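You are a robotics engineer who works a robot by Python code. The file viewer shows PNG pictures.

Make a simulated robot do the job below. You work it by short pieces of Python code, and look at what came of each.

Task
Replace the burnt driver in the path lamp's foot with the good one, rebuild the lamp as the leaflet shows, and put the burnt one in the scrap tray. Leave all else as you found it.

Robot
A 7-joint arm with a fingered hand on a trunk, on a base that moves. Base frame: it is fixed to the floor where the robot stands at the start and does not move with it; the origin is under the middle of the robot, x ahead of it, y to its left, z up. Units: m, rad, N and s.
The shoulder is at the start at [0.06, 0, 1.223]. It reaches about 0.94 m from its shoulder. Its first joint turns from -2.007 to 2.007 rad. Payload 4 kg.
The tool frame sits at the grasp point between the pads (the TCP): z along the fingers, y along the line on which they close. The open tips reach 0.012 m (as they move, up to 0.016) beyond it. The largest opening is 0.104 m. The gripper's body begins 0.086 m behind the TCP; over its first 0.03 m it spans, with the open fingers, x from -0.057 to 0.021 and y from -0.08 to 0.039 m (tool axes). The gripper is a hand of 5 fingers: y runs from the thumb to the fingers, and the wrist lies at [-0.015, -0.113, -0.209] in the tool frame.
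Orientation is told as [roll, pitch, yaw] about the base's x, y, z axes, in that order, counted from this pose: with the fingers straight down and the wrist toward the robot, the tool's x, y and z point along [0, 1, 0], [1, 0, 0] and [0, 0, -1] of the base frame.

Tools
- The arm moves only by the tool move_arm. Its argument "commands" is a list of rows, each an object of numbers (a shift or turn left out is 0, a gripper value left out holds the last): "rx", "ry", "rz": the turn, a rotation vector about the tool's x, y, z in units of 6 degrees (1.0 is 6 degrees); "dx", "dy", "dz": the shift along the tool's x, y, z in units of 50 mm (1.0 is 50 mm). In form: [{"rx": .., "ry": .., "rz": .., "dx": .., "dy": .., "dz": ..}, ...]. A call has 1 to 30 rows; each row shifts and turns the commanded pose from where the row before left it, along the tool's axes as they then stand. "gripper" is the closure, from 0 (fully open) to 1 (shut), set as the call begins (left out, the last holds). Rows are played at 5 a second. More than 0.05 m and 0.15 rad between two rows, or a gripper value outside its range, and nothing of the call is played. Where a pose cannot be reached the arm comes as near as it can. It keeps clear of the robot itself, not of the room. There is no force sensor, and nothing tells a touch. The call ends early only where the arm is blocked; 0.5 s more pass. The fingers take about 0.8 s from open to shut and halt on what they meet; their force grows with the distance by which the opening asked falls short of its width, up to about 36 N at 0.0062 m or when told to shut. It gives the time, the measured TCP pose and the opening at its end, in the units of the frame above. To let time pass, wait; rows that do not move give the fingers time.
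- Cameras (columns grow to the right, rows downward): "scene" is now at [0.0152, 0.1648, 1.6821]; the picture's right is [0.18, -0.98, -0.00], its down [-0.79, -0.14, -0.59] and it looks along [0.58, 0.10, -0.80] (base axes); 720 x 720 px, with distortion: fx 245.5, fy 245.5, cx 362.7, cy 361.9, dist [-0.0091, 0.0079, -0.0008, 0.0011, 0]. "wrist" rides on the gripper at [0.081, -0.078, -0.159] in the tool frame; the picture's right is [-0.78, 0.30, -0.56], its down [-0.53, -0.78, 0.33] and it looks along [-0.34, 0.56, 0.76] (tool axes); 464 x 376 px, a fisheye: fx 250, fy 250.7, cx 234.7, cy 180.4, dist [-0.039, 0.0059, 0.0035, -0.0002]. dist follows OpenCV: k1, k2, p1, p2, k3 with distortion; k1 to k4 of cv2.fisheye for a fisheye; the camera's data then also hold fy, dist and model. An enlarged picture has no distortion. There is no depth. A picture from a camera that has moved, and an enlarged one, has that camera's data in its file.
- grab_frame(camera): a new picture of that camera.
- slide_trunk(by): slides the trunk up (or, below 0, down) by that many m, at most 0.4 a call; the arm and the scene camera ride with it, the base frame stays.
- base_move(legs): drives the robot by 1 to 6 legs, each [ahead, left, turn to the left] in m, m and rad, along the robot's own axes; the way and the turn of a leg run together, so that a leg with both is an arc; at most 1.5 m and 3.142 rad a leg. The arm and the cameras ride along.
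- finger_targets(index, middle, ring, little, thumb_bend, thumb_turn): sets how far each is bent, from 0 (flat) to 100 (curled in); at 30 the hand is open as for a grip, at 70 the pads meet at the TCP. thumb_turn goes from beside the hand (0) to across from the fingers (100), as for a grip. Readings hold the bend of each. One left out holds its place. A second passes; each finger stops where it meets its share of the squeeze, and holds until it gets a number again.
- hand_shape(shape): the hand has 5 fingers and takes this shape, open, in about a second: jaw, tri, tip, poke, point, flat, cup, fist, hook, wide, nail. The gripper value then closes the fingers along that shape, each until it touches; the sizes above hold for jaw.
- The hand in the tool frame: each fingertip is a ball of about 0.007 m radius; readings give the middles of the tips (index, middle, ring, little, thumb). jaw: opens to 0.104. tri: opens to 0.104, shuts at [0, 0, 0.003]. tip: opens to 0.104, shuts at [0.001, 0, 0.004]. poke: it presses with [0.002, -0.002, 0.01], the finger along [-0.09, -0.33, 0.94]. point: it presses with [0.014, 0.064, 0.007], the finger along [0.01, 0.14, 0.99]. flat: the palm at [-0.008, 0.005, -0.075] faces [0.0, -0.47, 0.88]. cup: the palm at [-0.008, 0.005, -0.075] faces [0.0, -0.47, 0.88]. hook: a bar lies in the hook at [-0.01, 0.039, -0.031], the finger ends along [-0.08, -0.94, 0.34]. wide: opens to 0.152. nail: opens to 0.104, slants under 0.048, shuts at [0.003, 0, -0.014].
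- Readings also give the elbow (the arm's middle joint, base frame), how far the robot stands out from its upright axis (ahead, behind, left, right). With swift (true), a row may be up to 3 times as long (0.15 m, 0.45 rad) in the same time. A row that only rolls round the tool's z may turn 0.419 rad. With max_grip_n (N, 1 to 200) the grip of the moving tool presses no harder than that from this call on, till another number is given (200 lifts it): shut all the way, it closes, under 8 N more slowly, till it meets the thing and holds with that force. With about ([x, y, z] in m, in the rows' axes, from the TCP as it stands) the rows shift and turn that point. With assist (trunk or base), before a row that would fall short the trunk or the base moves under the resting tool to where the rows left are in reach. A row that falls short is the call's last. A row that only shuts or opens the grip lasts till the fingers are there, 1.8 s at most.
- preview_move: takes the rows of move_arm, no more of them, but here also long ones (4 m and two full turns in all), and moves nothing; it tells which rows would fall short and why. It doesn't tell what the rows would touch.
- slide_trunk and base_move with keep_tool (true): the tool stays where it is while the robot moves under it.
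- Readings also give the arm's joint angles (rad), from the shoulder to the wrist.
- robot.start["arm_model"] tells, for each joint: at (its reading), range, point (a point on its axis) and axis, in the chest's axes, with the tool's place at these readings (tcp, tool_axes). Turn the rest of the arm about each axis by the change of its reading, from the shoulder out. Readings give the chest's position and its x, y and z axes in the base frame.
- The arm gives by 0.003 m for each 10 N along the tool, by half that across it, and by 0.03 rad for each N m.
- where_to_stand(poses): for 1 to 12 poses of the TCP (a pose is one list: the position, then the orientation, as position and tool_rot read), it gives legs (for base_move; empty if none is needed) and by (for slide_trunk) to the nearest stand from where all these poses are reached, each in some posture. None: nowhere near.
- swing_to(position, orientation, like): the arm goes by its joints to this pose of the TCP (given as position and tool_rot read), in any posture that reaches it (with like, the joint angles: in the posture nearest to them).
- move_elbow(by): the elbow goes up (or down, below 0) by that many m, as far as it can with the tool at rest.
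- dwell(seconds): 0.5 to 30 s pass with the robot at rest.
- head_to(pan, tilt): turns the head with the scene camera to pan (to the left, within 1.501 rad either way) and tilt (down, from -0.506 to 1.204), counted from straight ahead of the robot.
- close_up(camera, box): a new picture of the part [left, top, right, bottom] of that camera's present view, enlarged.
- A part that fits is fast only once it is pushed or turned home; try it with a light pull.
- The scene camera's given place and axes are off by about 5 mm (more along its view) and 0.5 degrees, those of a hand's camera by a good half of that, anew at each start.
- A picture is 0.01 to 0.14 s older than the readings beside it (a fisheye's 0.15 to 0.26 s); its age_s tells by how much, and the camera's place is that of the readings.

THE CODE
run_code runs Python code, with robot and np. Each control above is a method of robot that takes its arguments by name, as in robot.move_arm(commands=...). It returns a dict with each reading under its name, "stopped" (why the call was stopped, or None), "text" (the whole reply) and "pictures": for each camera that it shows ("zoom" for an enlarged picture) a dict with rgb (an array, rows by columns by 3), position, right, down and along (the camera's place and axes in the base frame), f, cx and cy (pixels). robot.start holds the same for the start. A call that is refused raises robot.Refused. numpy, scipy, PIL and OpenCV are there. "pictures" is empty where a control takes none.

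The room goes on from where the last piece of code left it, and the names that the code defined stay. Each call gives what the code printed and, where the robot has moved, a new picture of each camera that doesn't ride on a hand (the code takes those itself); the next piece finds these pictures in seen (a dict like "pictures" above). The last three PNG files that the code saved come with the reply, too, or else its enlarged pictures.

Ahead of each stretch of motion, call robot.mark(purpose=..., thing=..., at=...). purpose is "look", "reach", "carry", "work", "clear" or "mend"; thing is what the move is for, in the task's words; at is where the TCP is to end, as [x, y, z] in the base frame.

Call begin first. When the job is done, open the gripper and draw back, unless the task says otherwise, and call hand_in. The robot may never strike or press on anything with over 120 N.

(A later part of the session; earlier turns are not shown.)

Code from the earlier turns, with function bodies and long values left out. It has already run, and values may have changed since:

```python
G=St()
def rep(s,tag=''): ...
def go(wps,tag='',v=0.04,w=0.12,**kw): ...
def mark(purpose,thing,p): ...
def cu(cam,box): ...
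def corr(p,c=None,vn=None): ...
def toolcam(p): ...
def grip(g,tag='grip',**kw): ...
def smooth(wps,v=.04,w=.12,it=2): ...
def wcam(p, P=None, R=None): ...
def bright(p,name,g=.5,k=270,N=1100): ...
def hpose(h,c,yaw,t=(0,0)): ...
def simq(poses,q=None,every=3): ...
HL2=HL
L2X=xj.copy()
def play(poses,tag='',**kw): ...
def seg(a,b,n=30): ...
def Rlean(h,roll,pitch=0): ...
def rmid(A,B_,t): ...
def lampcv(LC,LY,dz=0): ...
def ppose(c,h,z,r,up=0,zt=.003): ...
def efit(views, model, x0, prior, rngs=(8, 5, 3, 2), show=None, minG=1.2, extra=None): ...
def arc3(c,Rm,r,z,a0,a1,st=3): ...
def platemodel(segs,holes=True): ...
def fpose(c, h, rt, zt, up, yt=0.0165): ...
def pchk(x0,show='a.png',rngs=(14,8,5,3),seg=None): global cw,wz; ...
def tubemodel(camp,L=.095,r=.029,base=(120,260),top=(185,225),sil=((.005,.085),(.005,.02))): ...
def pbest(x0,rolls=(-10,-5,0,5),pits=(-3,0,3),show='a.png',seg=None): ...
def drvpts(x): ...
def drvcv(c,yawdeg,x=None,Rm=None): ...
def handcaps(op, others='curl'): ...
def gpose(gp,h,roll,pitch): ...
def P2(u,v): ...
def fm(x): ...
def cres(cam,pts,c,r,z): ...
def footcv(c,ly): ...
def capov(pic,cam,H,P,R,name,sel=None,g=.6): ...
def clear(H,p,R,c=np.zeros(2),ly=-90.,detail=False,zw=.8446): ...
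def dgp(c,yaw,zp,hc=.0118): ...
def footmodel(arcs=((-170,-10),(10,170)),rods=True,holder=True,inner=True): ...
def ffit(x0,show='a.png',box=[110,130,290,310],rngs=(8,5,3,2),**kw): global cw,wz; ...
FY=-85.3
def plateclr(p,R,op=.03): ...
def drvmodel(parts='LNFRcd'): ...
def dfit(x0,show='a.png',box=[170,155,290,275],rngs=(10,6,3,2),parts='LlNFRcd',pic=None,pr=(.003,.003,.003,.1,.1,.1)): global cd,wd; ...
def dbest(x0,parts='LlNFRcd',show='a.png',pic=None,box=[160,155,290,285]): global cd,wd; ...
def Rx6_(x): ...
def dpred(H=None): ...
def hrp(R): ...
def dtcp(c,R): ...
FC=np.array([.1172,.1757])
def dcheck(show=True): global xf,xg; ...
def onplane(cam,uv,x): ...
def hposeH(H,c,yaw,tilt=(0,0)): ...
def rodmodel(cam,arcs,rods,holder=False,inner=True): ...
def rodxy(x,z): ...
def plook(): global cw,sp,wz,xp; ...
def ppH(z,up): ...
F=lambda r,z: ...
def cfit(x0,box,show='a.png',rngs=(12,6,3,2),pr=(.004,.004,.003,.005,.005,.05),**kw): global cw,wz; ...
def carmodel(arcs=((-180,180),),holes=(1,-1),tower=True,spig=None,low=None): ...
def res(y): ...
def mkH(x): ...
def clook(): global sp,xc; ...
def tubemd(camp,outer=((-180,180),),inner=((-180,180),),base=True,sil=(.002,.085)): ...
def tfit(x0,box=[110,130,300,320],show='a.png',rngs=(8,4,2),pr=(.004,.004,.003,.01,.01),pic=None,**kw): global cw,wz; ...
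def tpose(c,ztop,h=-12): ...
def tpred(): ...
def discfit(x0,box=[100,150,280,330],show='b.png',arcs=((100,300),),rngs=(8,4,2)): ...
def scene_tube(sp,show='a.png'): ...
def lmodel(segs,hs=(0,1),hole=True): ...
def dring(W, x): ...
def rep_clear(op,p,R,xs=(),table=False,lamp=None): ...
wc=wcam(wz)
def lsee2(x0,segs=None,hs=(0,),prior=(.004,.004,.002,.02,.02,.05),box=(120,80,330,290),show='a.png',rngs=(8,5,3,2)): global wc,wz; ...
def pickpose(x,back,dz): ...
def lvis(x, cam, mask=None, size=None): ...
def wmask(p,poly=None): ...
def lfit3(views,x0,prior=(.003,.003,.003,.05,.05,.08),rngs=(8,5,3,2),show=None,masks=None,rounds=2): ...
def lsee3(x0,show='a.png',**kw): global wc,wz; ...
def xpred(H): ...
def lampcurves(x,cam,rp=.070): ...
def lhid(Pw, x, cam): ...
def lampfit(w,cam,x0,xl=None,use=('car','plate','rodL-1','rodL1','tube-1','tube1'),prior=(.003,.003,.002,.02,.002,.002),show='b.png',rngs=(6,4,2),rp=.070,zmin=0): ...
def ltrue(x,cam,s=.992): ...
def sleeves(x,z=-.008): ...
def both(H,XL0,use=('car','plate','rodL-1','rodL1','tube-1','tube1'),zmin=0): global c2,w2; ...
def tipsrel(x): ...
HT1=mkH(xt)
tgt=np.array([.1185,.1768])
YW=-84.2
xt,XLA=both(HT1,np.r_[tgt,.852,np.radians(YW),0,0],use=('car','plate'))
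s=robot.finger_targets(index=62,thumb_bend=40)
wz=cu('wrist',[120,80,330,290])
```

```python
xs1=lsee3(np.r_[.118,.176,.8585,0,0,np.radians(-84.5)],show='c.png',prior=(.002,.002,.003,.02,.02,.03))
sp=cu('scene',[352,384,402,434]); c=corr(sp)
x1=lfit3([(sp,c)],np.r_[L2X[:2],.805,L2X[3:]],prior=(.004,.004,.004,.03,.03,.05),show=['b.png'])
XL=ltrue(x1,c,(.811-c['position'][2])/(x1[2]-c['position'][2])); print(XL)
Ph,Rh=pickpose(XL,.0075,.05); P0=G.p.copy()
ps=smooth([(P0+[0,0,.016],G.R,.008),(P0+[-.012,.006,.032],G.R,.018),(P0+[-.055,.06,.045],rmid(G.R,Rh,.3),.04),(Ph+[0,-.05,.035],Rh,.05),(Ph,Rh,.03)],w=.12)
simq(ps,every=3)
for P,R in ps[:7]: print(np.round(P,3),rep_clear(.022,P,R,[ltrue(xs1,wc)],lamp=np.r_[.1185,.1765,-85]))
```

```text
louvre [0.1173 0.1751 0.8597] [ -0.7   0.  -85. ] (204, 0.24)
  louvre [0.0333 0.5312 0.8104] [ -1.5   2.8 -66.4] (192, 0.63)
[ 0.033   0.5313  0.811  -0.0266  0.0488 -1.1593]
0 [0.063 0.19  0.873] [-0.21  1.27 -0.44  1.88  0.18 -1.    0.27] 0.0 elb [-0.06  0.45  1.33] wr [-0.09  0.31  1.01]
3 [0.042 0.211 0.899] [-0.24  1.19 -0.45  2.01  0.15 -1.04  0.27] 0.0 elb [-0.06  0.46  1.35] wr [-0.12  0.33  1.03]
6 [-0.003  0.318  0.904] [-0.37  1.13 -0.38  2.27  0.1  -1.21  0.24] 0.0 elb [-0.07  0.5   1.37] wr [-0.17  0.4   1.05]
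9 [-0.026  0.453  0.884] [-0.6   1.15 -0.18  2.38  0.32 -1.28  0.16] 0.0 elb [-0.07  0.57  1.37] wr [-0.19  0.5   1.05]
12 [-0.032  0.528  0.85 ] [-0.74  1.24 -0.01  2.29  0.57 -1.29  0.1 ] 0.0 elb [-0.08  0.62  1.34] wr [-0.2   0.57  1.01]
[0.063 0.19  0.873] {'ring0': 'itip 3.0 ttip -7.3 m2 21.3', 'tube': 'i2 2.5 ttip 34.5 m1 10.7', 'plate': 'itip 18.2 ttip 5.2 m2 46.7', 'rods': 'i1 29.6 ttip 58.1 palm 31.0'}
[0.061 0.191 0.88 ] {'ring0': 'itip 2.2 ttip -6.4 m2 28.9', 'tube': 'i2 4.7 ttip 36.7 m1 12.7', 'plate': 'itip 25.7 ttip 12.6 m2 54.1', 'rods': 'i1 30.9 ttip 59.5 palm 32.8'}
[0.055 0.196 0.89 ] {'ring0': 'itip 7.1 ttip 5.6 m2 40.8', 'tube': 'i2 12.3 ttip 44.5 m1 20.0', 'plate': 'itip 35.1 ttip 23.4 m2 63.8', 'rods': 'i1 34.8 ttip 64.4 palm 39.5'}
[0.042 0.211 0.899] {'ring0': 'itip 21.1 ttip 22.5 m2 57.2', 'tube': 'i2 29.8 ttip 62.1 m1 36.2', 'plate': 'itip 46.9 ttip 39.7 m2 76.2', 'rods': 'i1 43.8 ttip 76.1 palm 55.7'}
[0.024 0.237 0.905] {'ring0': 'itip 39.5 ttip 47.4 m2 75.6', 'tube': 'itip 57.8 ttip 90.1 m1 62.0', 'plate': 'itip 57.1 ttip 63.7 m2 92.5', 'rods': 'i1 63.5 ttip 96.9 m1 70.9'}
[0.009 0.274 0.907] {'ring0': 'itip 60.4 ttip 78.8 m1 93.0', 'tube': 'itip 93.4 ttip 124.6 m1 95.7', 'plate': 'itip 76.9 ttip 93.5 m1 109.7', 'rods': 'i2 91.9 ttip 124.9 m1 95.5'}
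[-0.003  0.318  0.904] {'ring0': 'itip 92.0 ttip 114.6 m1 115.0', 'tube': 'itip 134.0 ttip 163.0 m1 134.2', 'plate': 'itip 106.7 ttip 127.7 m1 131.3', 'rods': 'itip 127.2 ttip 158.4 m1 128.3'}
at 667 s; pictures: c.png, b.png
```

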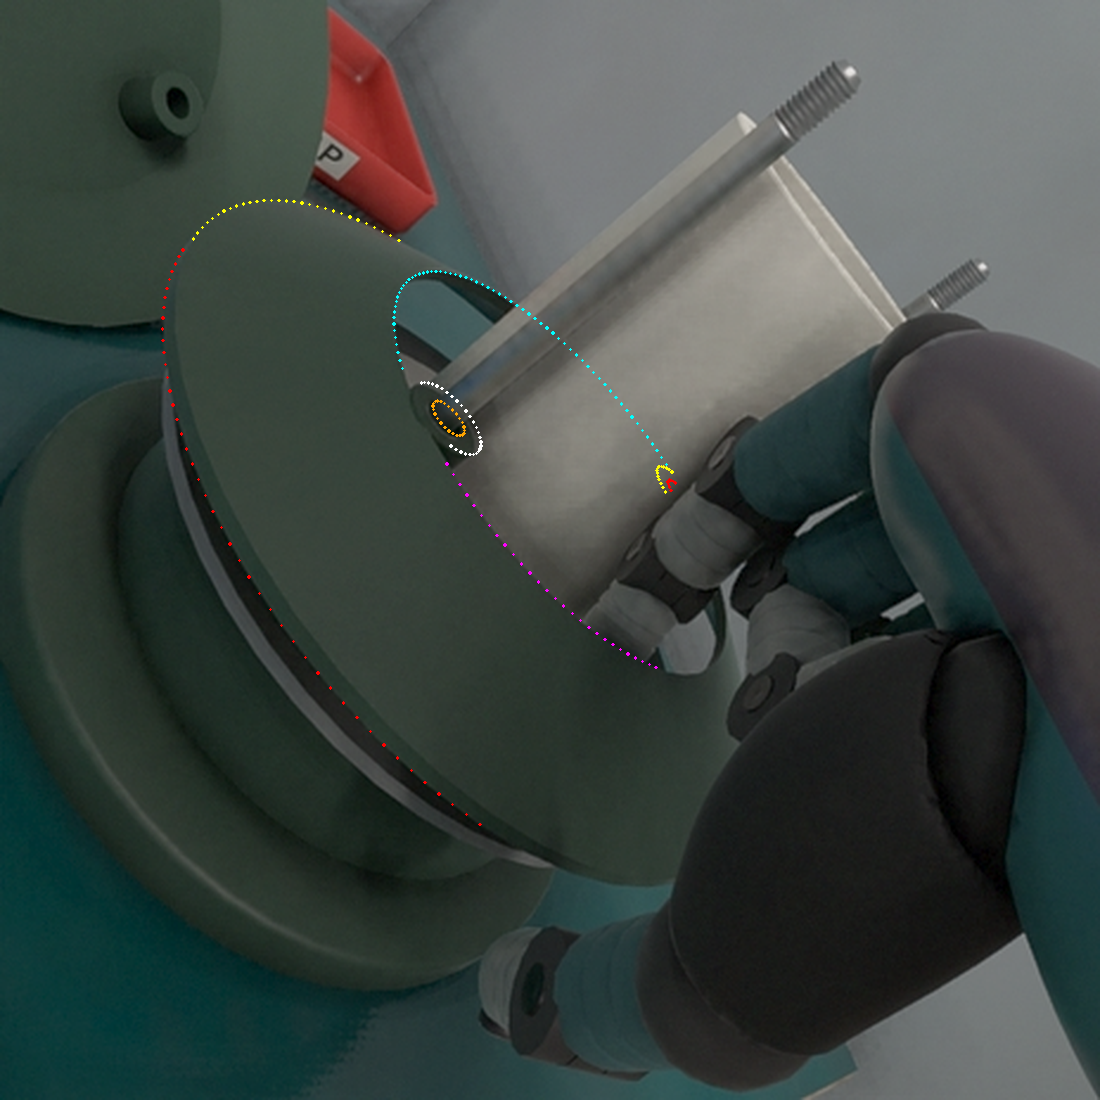

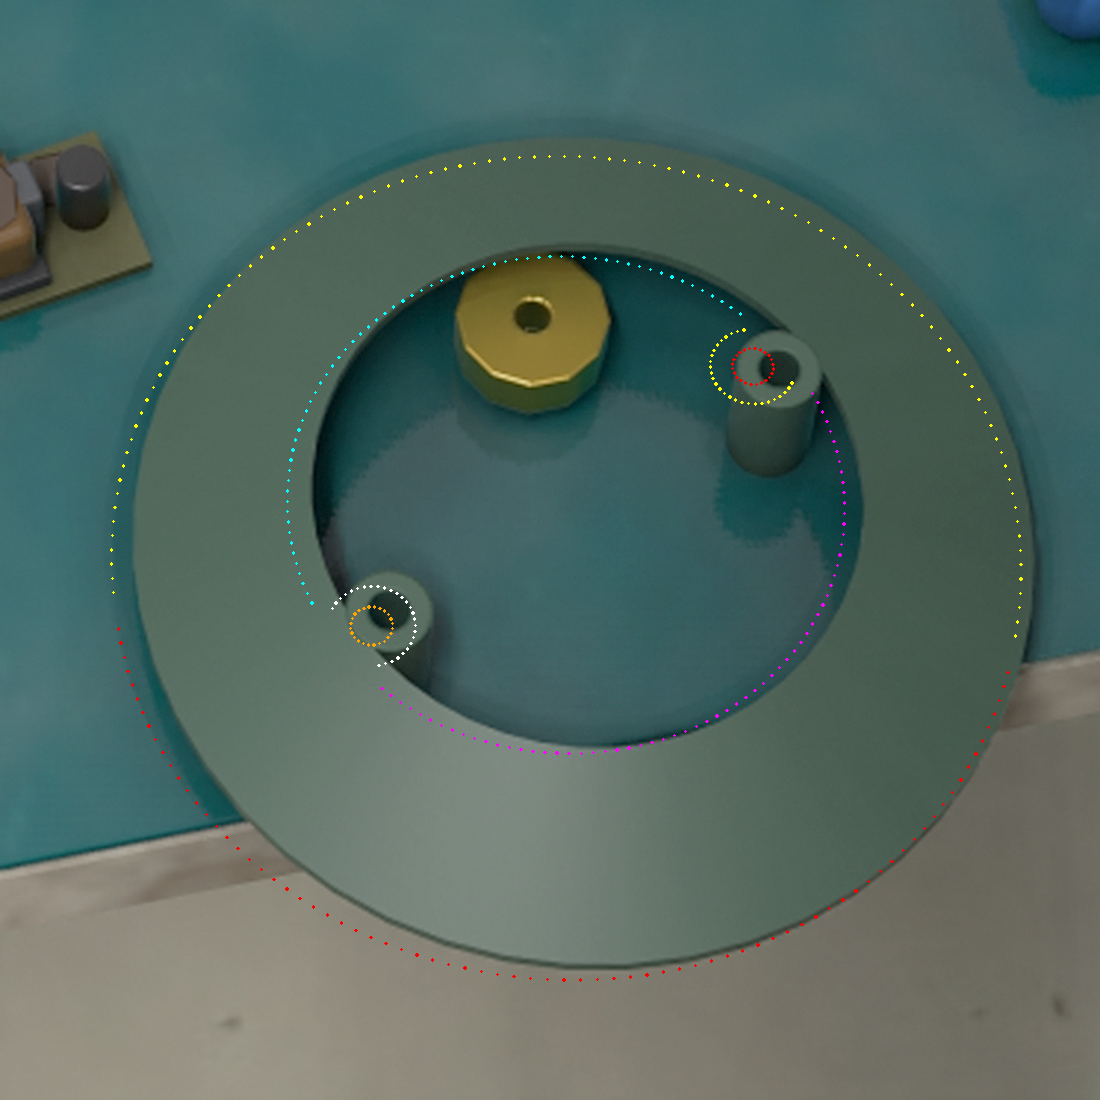

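```python
x1=lfit3([(sp,c)],np.r_[.0385,.5265,.803,0,0,np.radians(-68)],prior=(.004,.004,.004,.03,.03,.05),rngs=(12,8,5,3),show=['b.png'])
XL=ltrue(x1,c,(.811-c['position'][2])/(x1[2]-c['position'][2])); print(XL)
assert abs(XL[0]-.035)<.004 and abs(XL[1]-.53)<.006
Ph,Rh=pickpose(XL,.0075,.04); P0=G.p.copy()
ps=smooth([(P0+[0,0,.016],G.R,.008),(P0+[-.012,.006,.032],G.R,.018),(P0+[-.055,.06,.045],rmid(G.R,Rh,.3),.04),(Ph+[0,-.05,.04],Rh,.05),(Ph+[0,0,.01],Rh,.03),(Ph,Rh,.012)],w=.12)
play(ps[:4],'withdraw')
mark('reach','louvre',pickpose(XL,0,.007)[0])
play(ps[4:],'to L2',gripper=.60)
xw=lsee3(XL,prior=(.004,.004,.002,.02,.02,.05))
print(G.s['fingertips'],rep_clear(.042,G.p,G.R,[xw]),pickpose(xw,.0075,.04)[0]-G.p)
sp2=cu('scene',[430,340,485,395]); bright(sp2,'c.png')
```

```text
louvre [0.0386 0.5263 0.8031] [ -0.   -0.4 -68.9] (407, 0.27)
[ 0.0349  0.5276  0.811  -0.0003 -0.0066 -1.2023]
withdraw t 668.2 stop None pos [0.042 0.209 0.898] err mm [-0.9 -0.  -0.6] rot [ 0.02 -0.1   0.1 ] open 0.0493 q [-0.25  1.19 -0.46  2.01  0.15 -1.04  0.29] elb [-0.07  0.46  1.35]
to L2 t 670.8 stop None pos [-0.0324  0.5292  0.8385] err mm [-2.5  1.9 -1.4] rot [ 0.06  0.32 -0.4 ] open 0.0423 q [-0.77  1.27  0.    2.26  0.63 -1.27  0.12] elb [-0.08  0.63  1.33]
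  louvre [0.0371 0.5283 0.8079] [ -0.   -0.5 -68.3] (308, 0.27)
[[0.0, 0.0275, 0.0038], [-0.0087, -0.0032, -0.0468], [-0.0254, -0.0071, -0.055], [-0.0369, -0.0083, -0.0624], [-0.0001, -0.0283, 0.0034]] {'ring0': 'itip 12.1 ttip 13.7 m2 43.2'} [ 0.0021  0.0001 -0.0031]
at 671 s; pictures: scene, b.png, a.png, c.png
```

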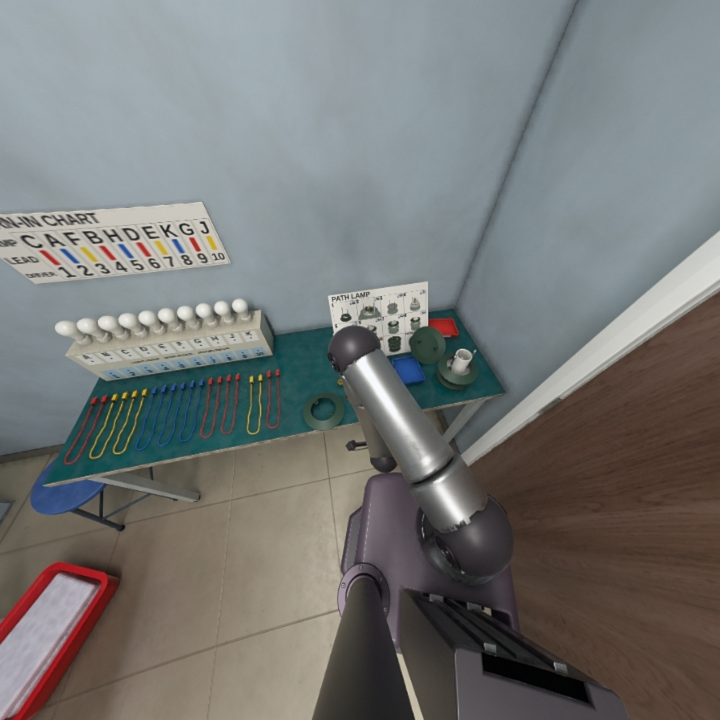

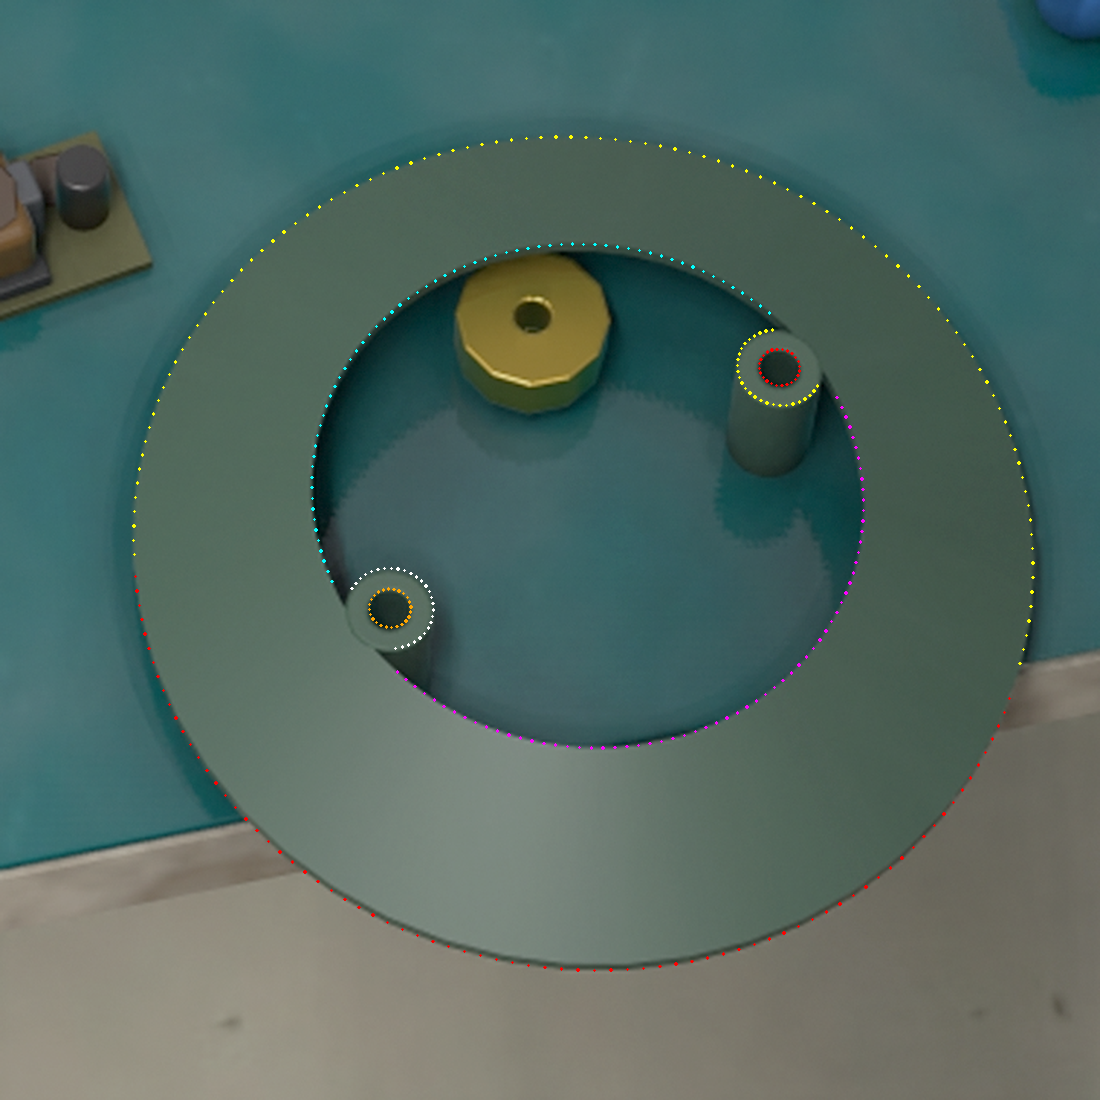

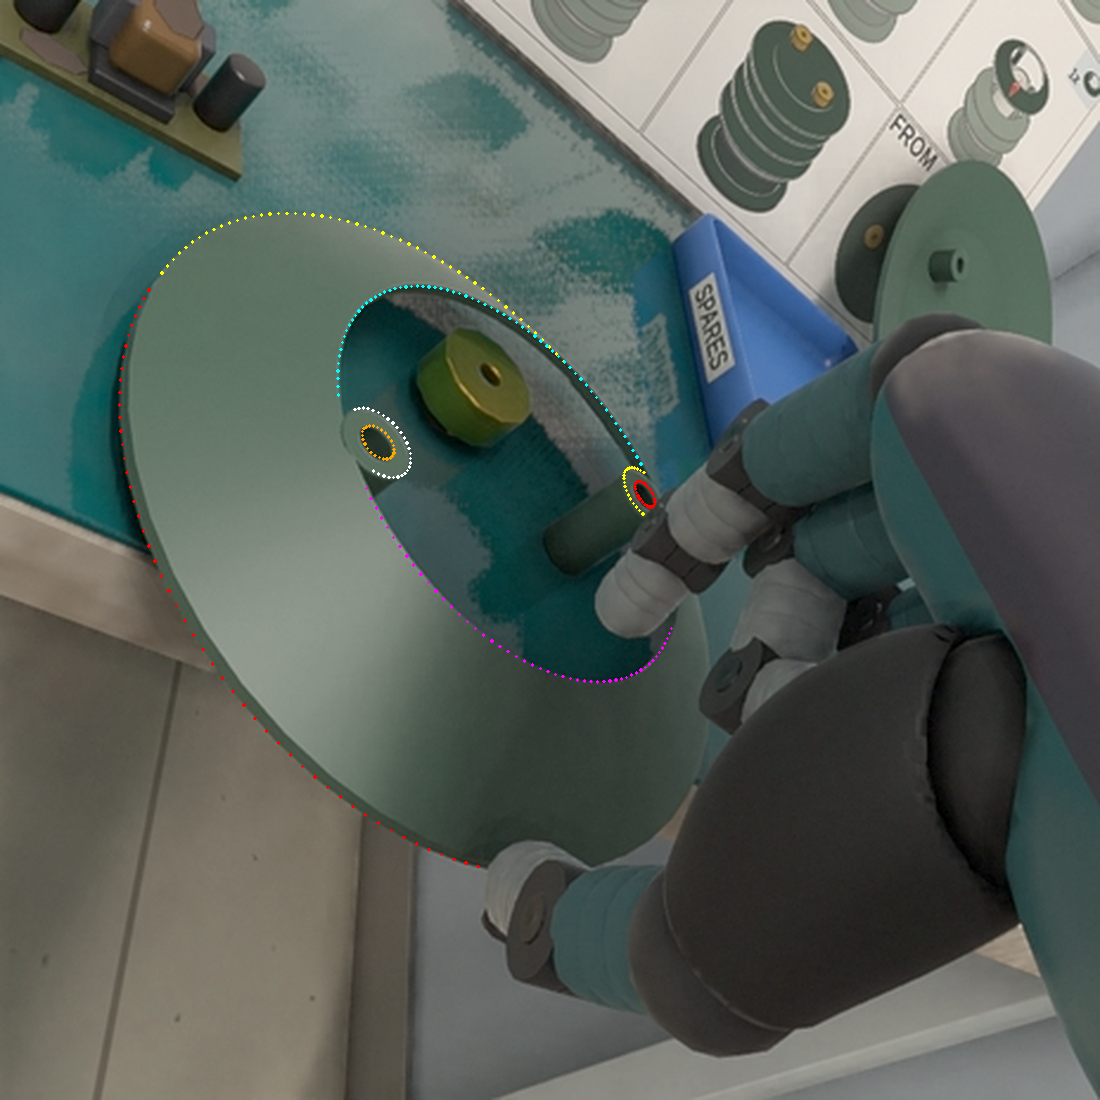

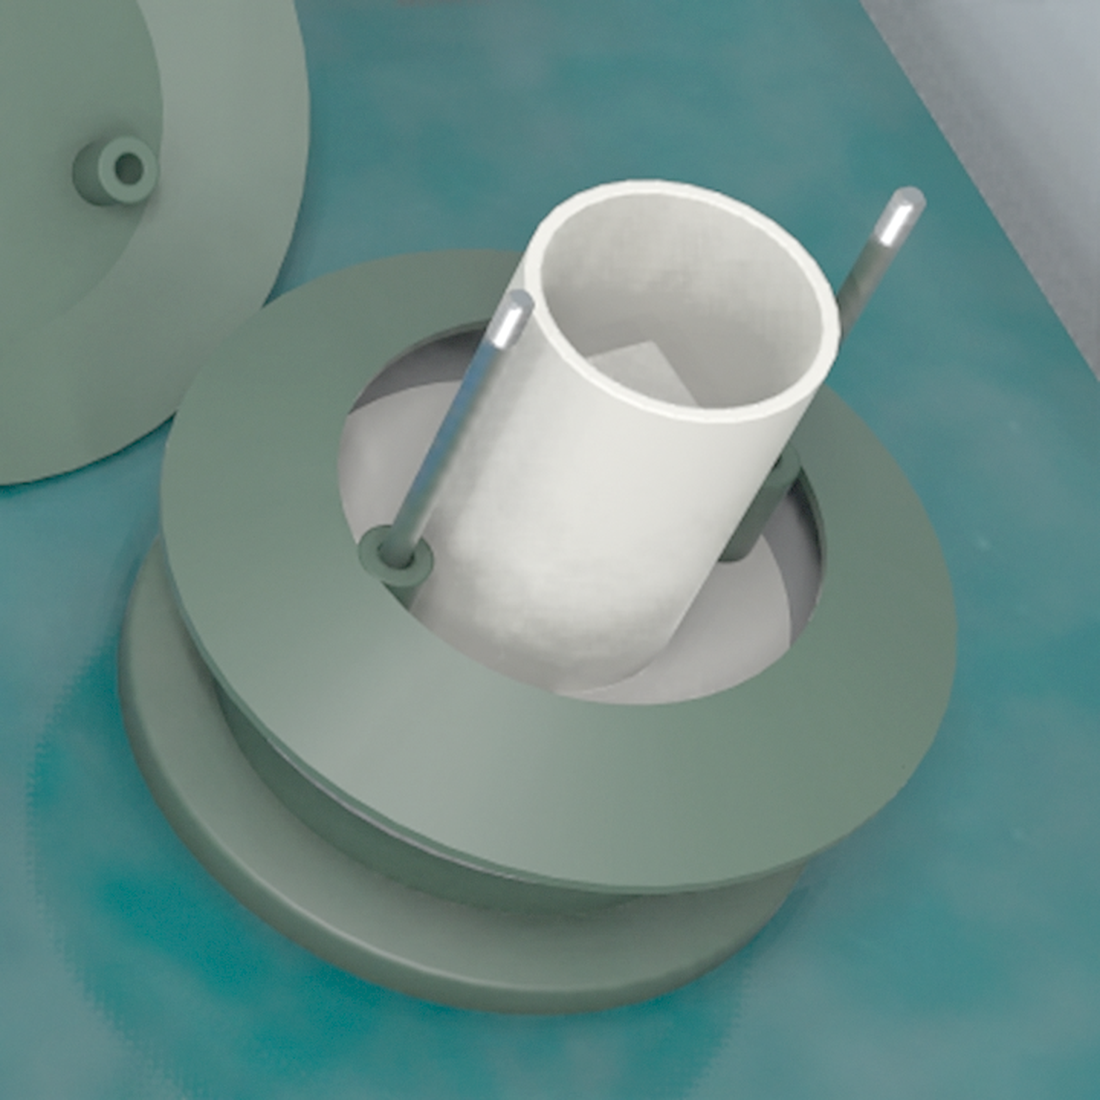

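```python
go([pickpose(xw,.0085,.030),pickpose(xw,.008,.017),pickpose(xw,.005,.0105)],'down',v=.006)
x2=lsee3(xw,prior=(.003,.003,.002,.03,.03,.05),show='b.png'); print(rep_clear(.042,G.p,G.R,[x2],True),G.s['fingertips'])
```

```text
down t 672.5 stop None pos [-0.0253  0.5288  0.8081] err mm [-0.   1.3  0.9] rot [ 0.07  0.38 -0.25] open 0.0423 q [-0.76  1.36 -0.01  2.17  0.61 -1.28  0.12] elb [-0.07  0.63  1.3 ]
  louvre [0.0412 0.5248 0.8039] [ -0.   -0.8 -71.7] (195, 0.37)
{'ring0': 'itip 2.6 ttip 6.5 m2 17.1', 'table': 'itip 2.0 ttip 40.7 m2 37.4'} [[0.0, 0.0275, 0.0038], [-0.0087, -0.0032, -0.0468], [-0.0254, -0.0071, -0.055], [-0.0369, -0.0083, -0.0624], [-0.0001, -0.0283, 0.0034]]
at 673 s; pictures: scene, b.png
```

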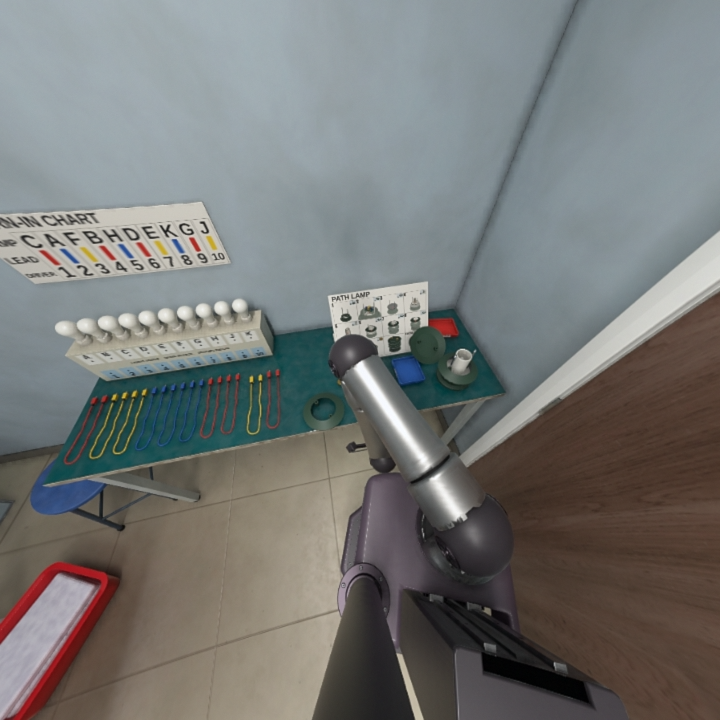

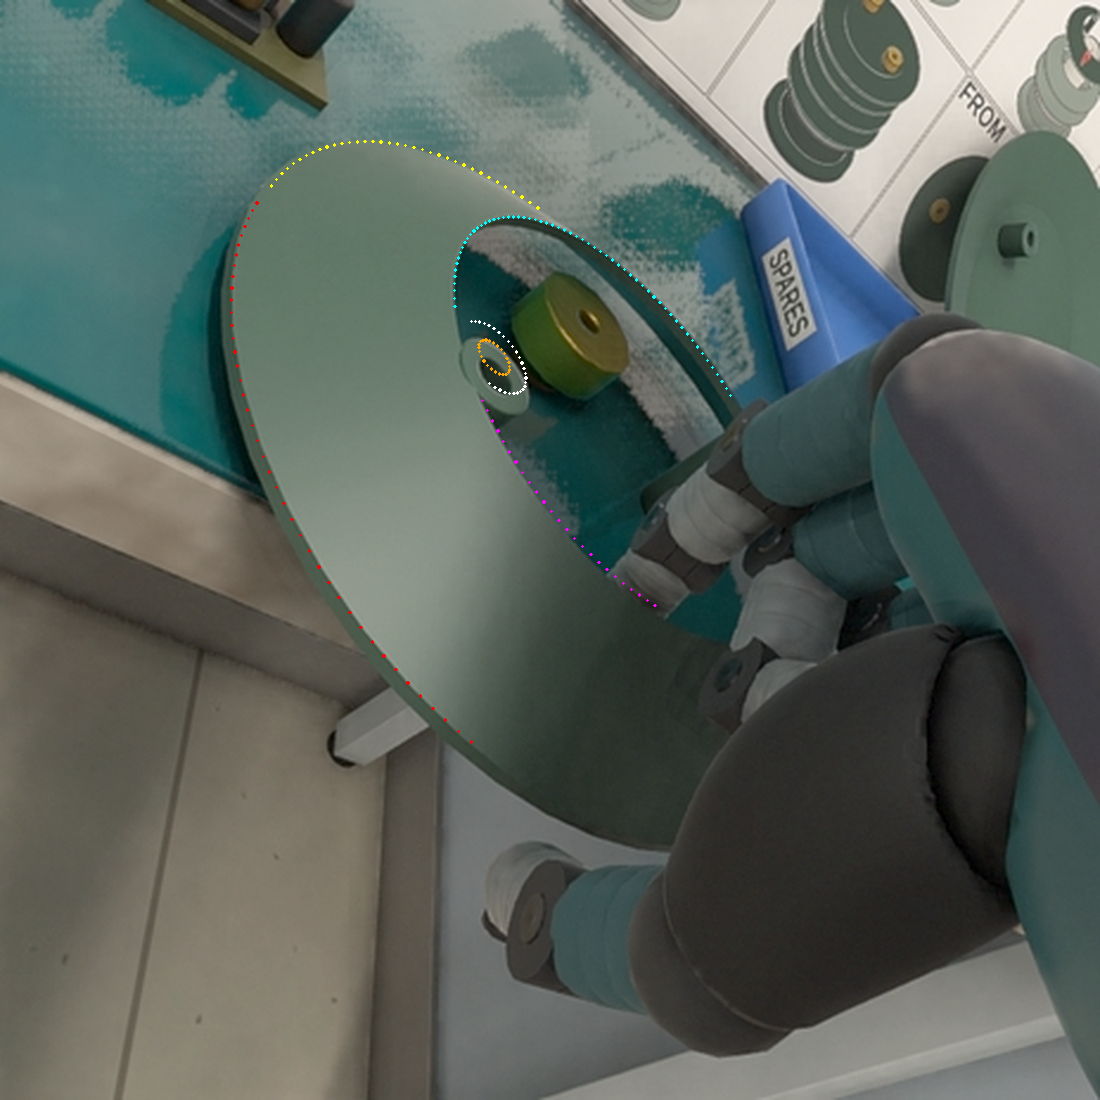

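```python
x2=lfit3([(wz,wc)],xw+[-.0025,.0006,-.0023,0,0,0],masks=[wmask(wz)],prior=(.002,.002,.002,.02,.02,.03),rngs=(5,3,2),show=['b.png']); print(rep_clear(.042,G.p,G.R,[x2],True),pickpose(x2,.005,.0105)[0]-G.p)
```

```text
louvre [0.0357 0.5274 0.8066] [ -0.3  -0.5 -67.8] (215, 0.24)
{'ring0': 'itip 7.9 ttip 4.3 m2 12.2', 'table': 'itip 2.0 ttip 40.7 m2 37.4'} [-0.0014 -0.0015 -0.0012]
at 673 s; pictures: b.png
```

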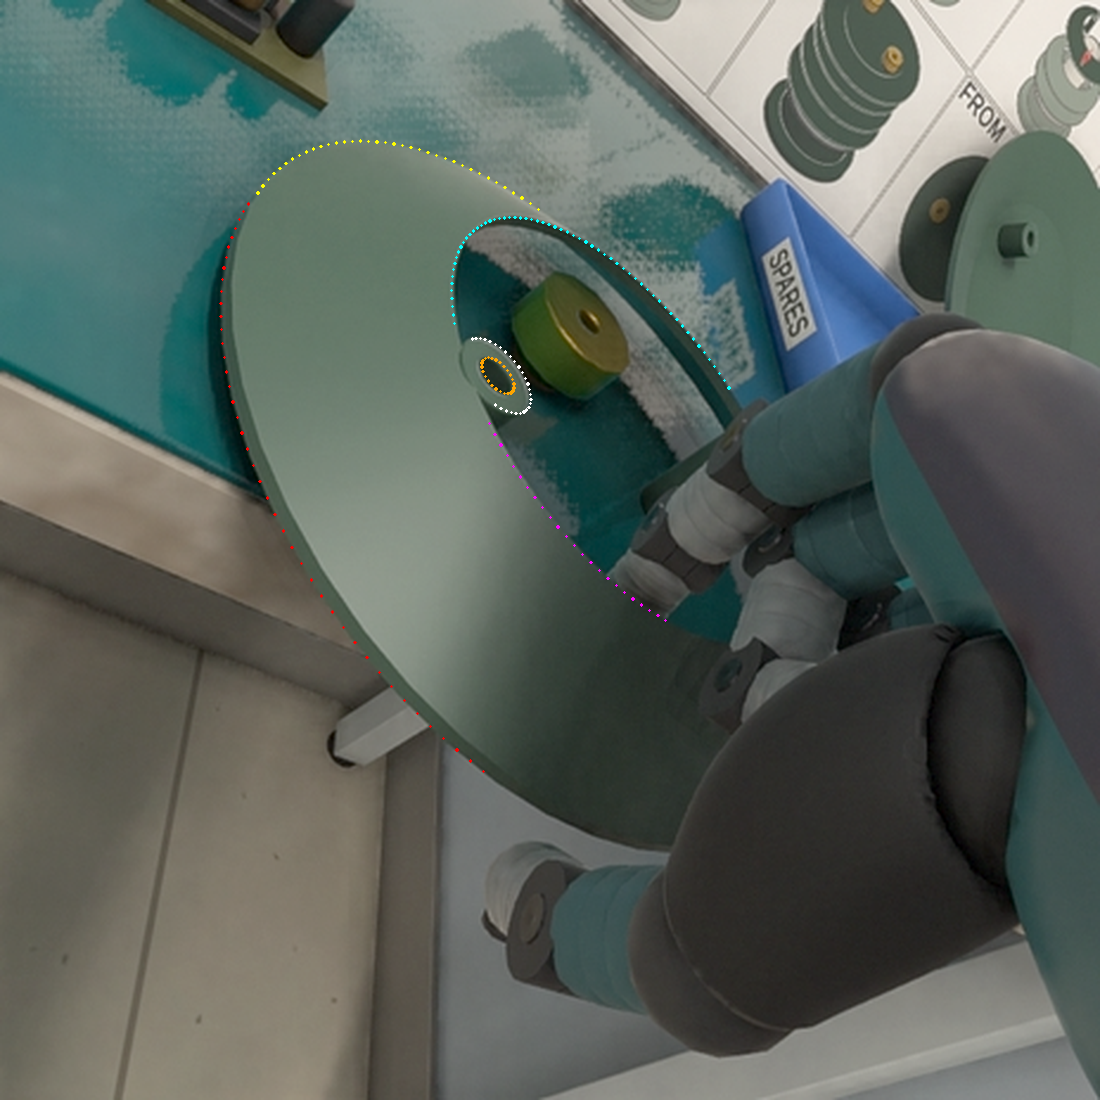

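```python
go([(G.p+[-.002,-.001,-.0045],G.R)],'half',v=.003,gripper=.69,max_grip_n=12)
print(G.s['fingertips'],G.s['bend'])
grip(1.0,max_grip_n=12)
x3=lsee3(x2+[0,0,.002,0,.05,0],rngs=(12,8,5,3))
```

```text
half t 673.6 stop None pos [-0.0286  0.529   0.8035] err mm [-1.3  2.5  0.8] rot [ 0.05  0.27 -0.25] open 0.0339 q [-0.76  1.38 -0.    2.16  0.61 -1.29  0.13] elb [-0.06  0.63  1.29]
[[-0.0006, 0.0222, 0.0045], [-0.0087, -0.0032, -0.0468], [-0.0254, -0.0071, -0.055], [-0.0364, -0.0077, -0.0623], [-0.0002, -0.0245, 0.0021]] [58.0, 93.0, 95.0, 96.0, 58.0, 100.0]
grip t 675.5 stop None pos [-0.0275  0.5295  0.802 ] err mm [-0.3  3.  -0.7] rot [ 0.14  0.42 -0.24] open 0.015 q [-0.76  1.38 -0.    2.16  0.61 -1.29  0.13] elb [-0.07  0.63  1.29]
   tips [[0.0008, 0.0113, 0.0029], [-0.0084, -0.0031, -0.0509], [-0.0251, -0.0072, -0.0587], [-0.0357, -0.0081, -0.0648], [-0.0001, -0.0097, 0.0013]] [68.0, 95.0, 97.0, 98.0, 65.0, 100.0]
  louvre [0.0345 0.5256 0.8107] [ -3.1   2.5 -68.3] (203, 0.22)
at 675 s; pictures: scene, a.png
```

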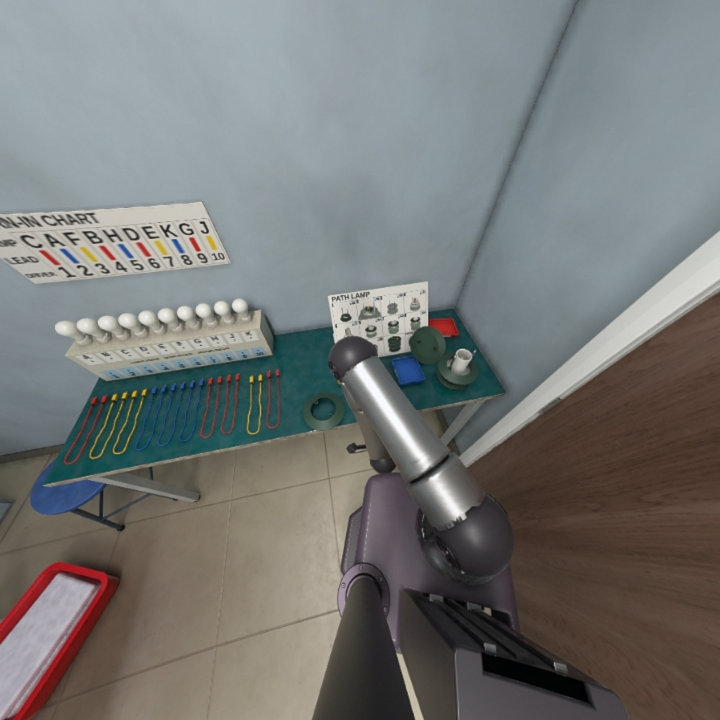

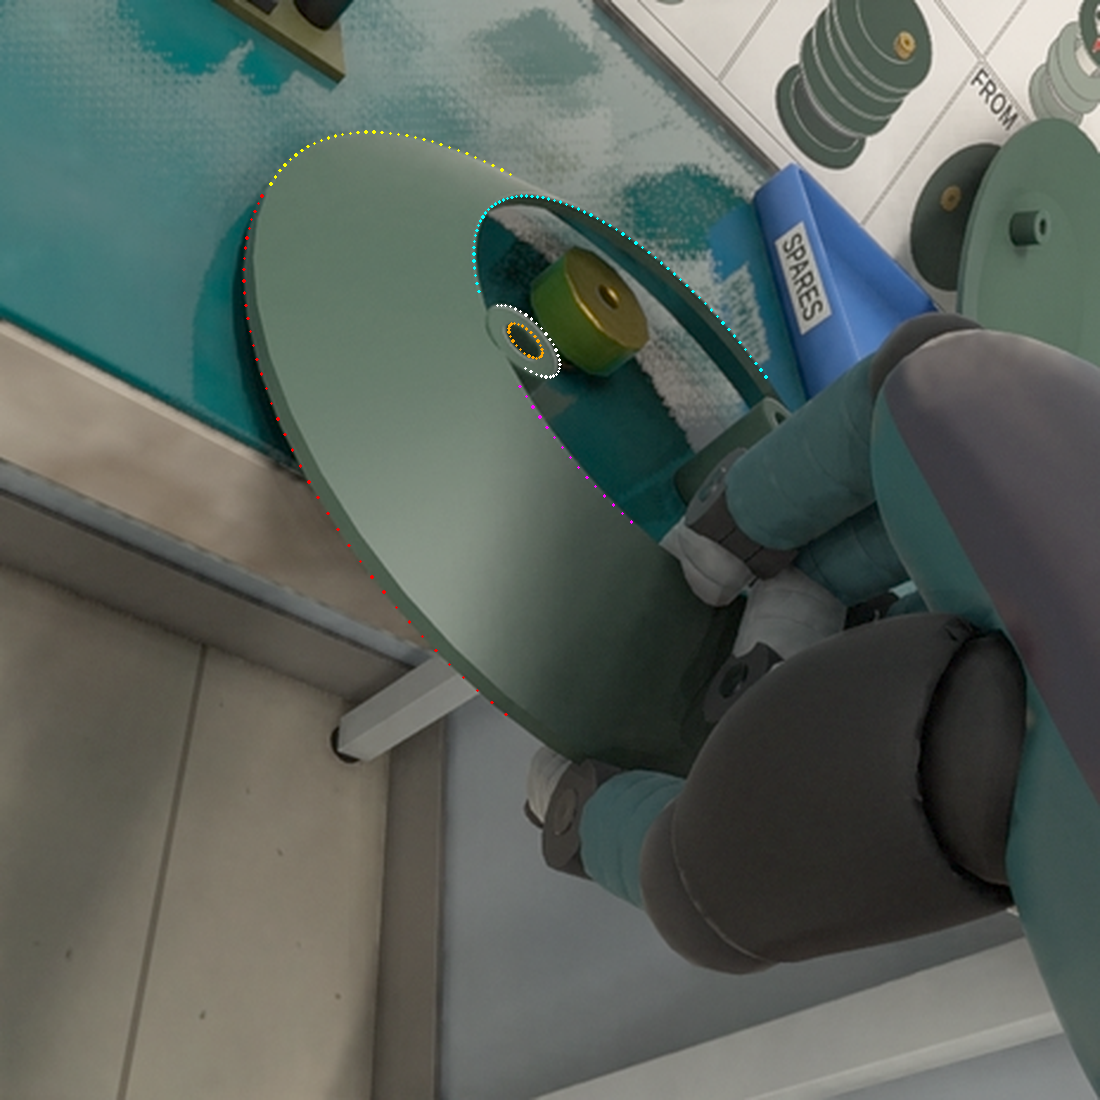

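```python
H3=mkH(x3)
mark('carry','louvre',hpose(HL2,[FC[0],FC[1],.905],FY)[0])
go([(G.p+[-.001,0,.025],G.R)],'lift',v=.008)
x4=lsee3(xpred(H3),rngs=(12,8,5,3),show='c.png'); print(G.s['fingertips'],G.s['bend'],G.s['opening'])
assert np.abs(np.degrees(x4[3:5])).max()<7
HT1=mkH(ltrue(x4,wc))
Pt,Rt=hposeH(HT1,[.1205,.1745,.987],-84.7,(0,0)); print(Pt,hrp(Rt))
P0=G.p.copy()
ps=smooth([(P0+[0,-.01,.035],rmid(G.R,Rt,.1),.03),(np.r_[-.01,.36,Pt[2]+.002],rmid(G.R,Rt,.5),.04),(Pt+[-.012,.03,.006],Rt,.035),(Pt,Rt,.015)],w=.08)
for P,R in ps:
    cc=P+R@HT1[0]; dd=np.linalg.norm(cc[:2]-FC[:2]); assert dd>.175 or cc[2]>.975
play(ps,'carry L2')
xt,XLA=None,None
xp=xpred(HT1); cpos=G.p+G.R@toolcam(wz)['position']; xp[:3]=cpos+(xp[:3]-cpos)/.992
x5=lsee3(xp); xt=ltrue(x5,wc); print(G.s['fingertips'],G.s['bend'])
w2=cu('wrist',[90,100,290,300]); c2=wcam(w2); bright(w2,'b.png')
```

```text
lift t 677.2 stop None pos [-0.0286  0.5294  0.8289] err mm [-0.3  2.9  1.2] rot [-0.15  0.13  0.26] open 0.0151 q [-0.76  1.31 -0.01  2.23  0.6  -1.28  0.12] elb [-0.07  0.63  1.32]
  louvre [0.035  0.5248 0.8368] [ -2.2   1.8 -68.9] (200, 0.26)
[[0.0005, 0.012, 0.0029], [-0.0076, -0.0021, -0.0596], [-0.0252, -0.0043, -0.0643], [-0.0366, -0.0057, -0.0701], [0.0017, -0.0091, 0.0008]] [67.0, 100.0, 100.0, 100.0, 65.0, 100.0] 0.0151
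[0.0615 0.1923 0.9752] [-31.3  -4.9  19.9]
carry L2 t 680.5 stop None pos [0.0591 0.1955 0.9741] err mm [-2.4  3.2 -1.1] rot [0.2  0.03 0.08] open 0.0149 q [-0.08  0.86 -0.39  2.01 -0.21 -0.7   0.32] elb [-0.14  0.42  1.45]
  louvre [0.122  0.1737 0.9872] [  0.6  -0.9 -84.7] (201, 0.28)
[[0.0005, 0.012, 0.0029], [-0.0076, -0.0021, -0.0596], [-0.0252, -0.0043, -0.0643], [-0.0367, -0.0058, -0.0707], [0.002, -0.008, 0.0012]] [67.0, 100.0, 100.0, 100.0, 64.0, 100.0]
at 681 s; pictures: scene, c.png, a.png, b.png
```

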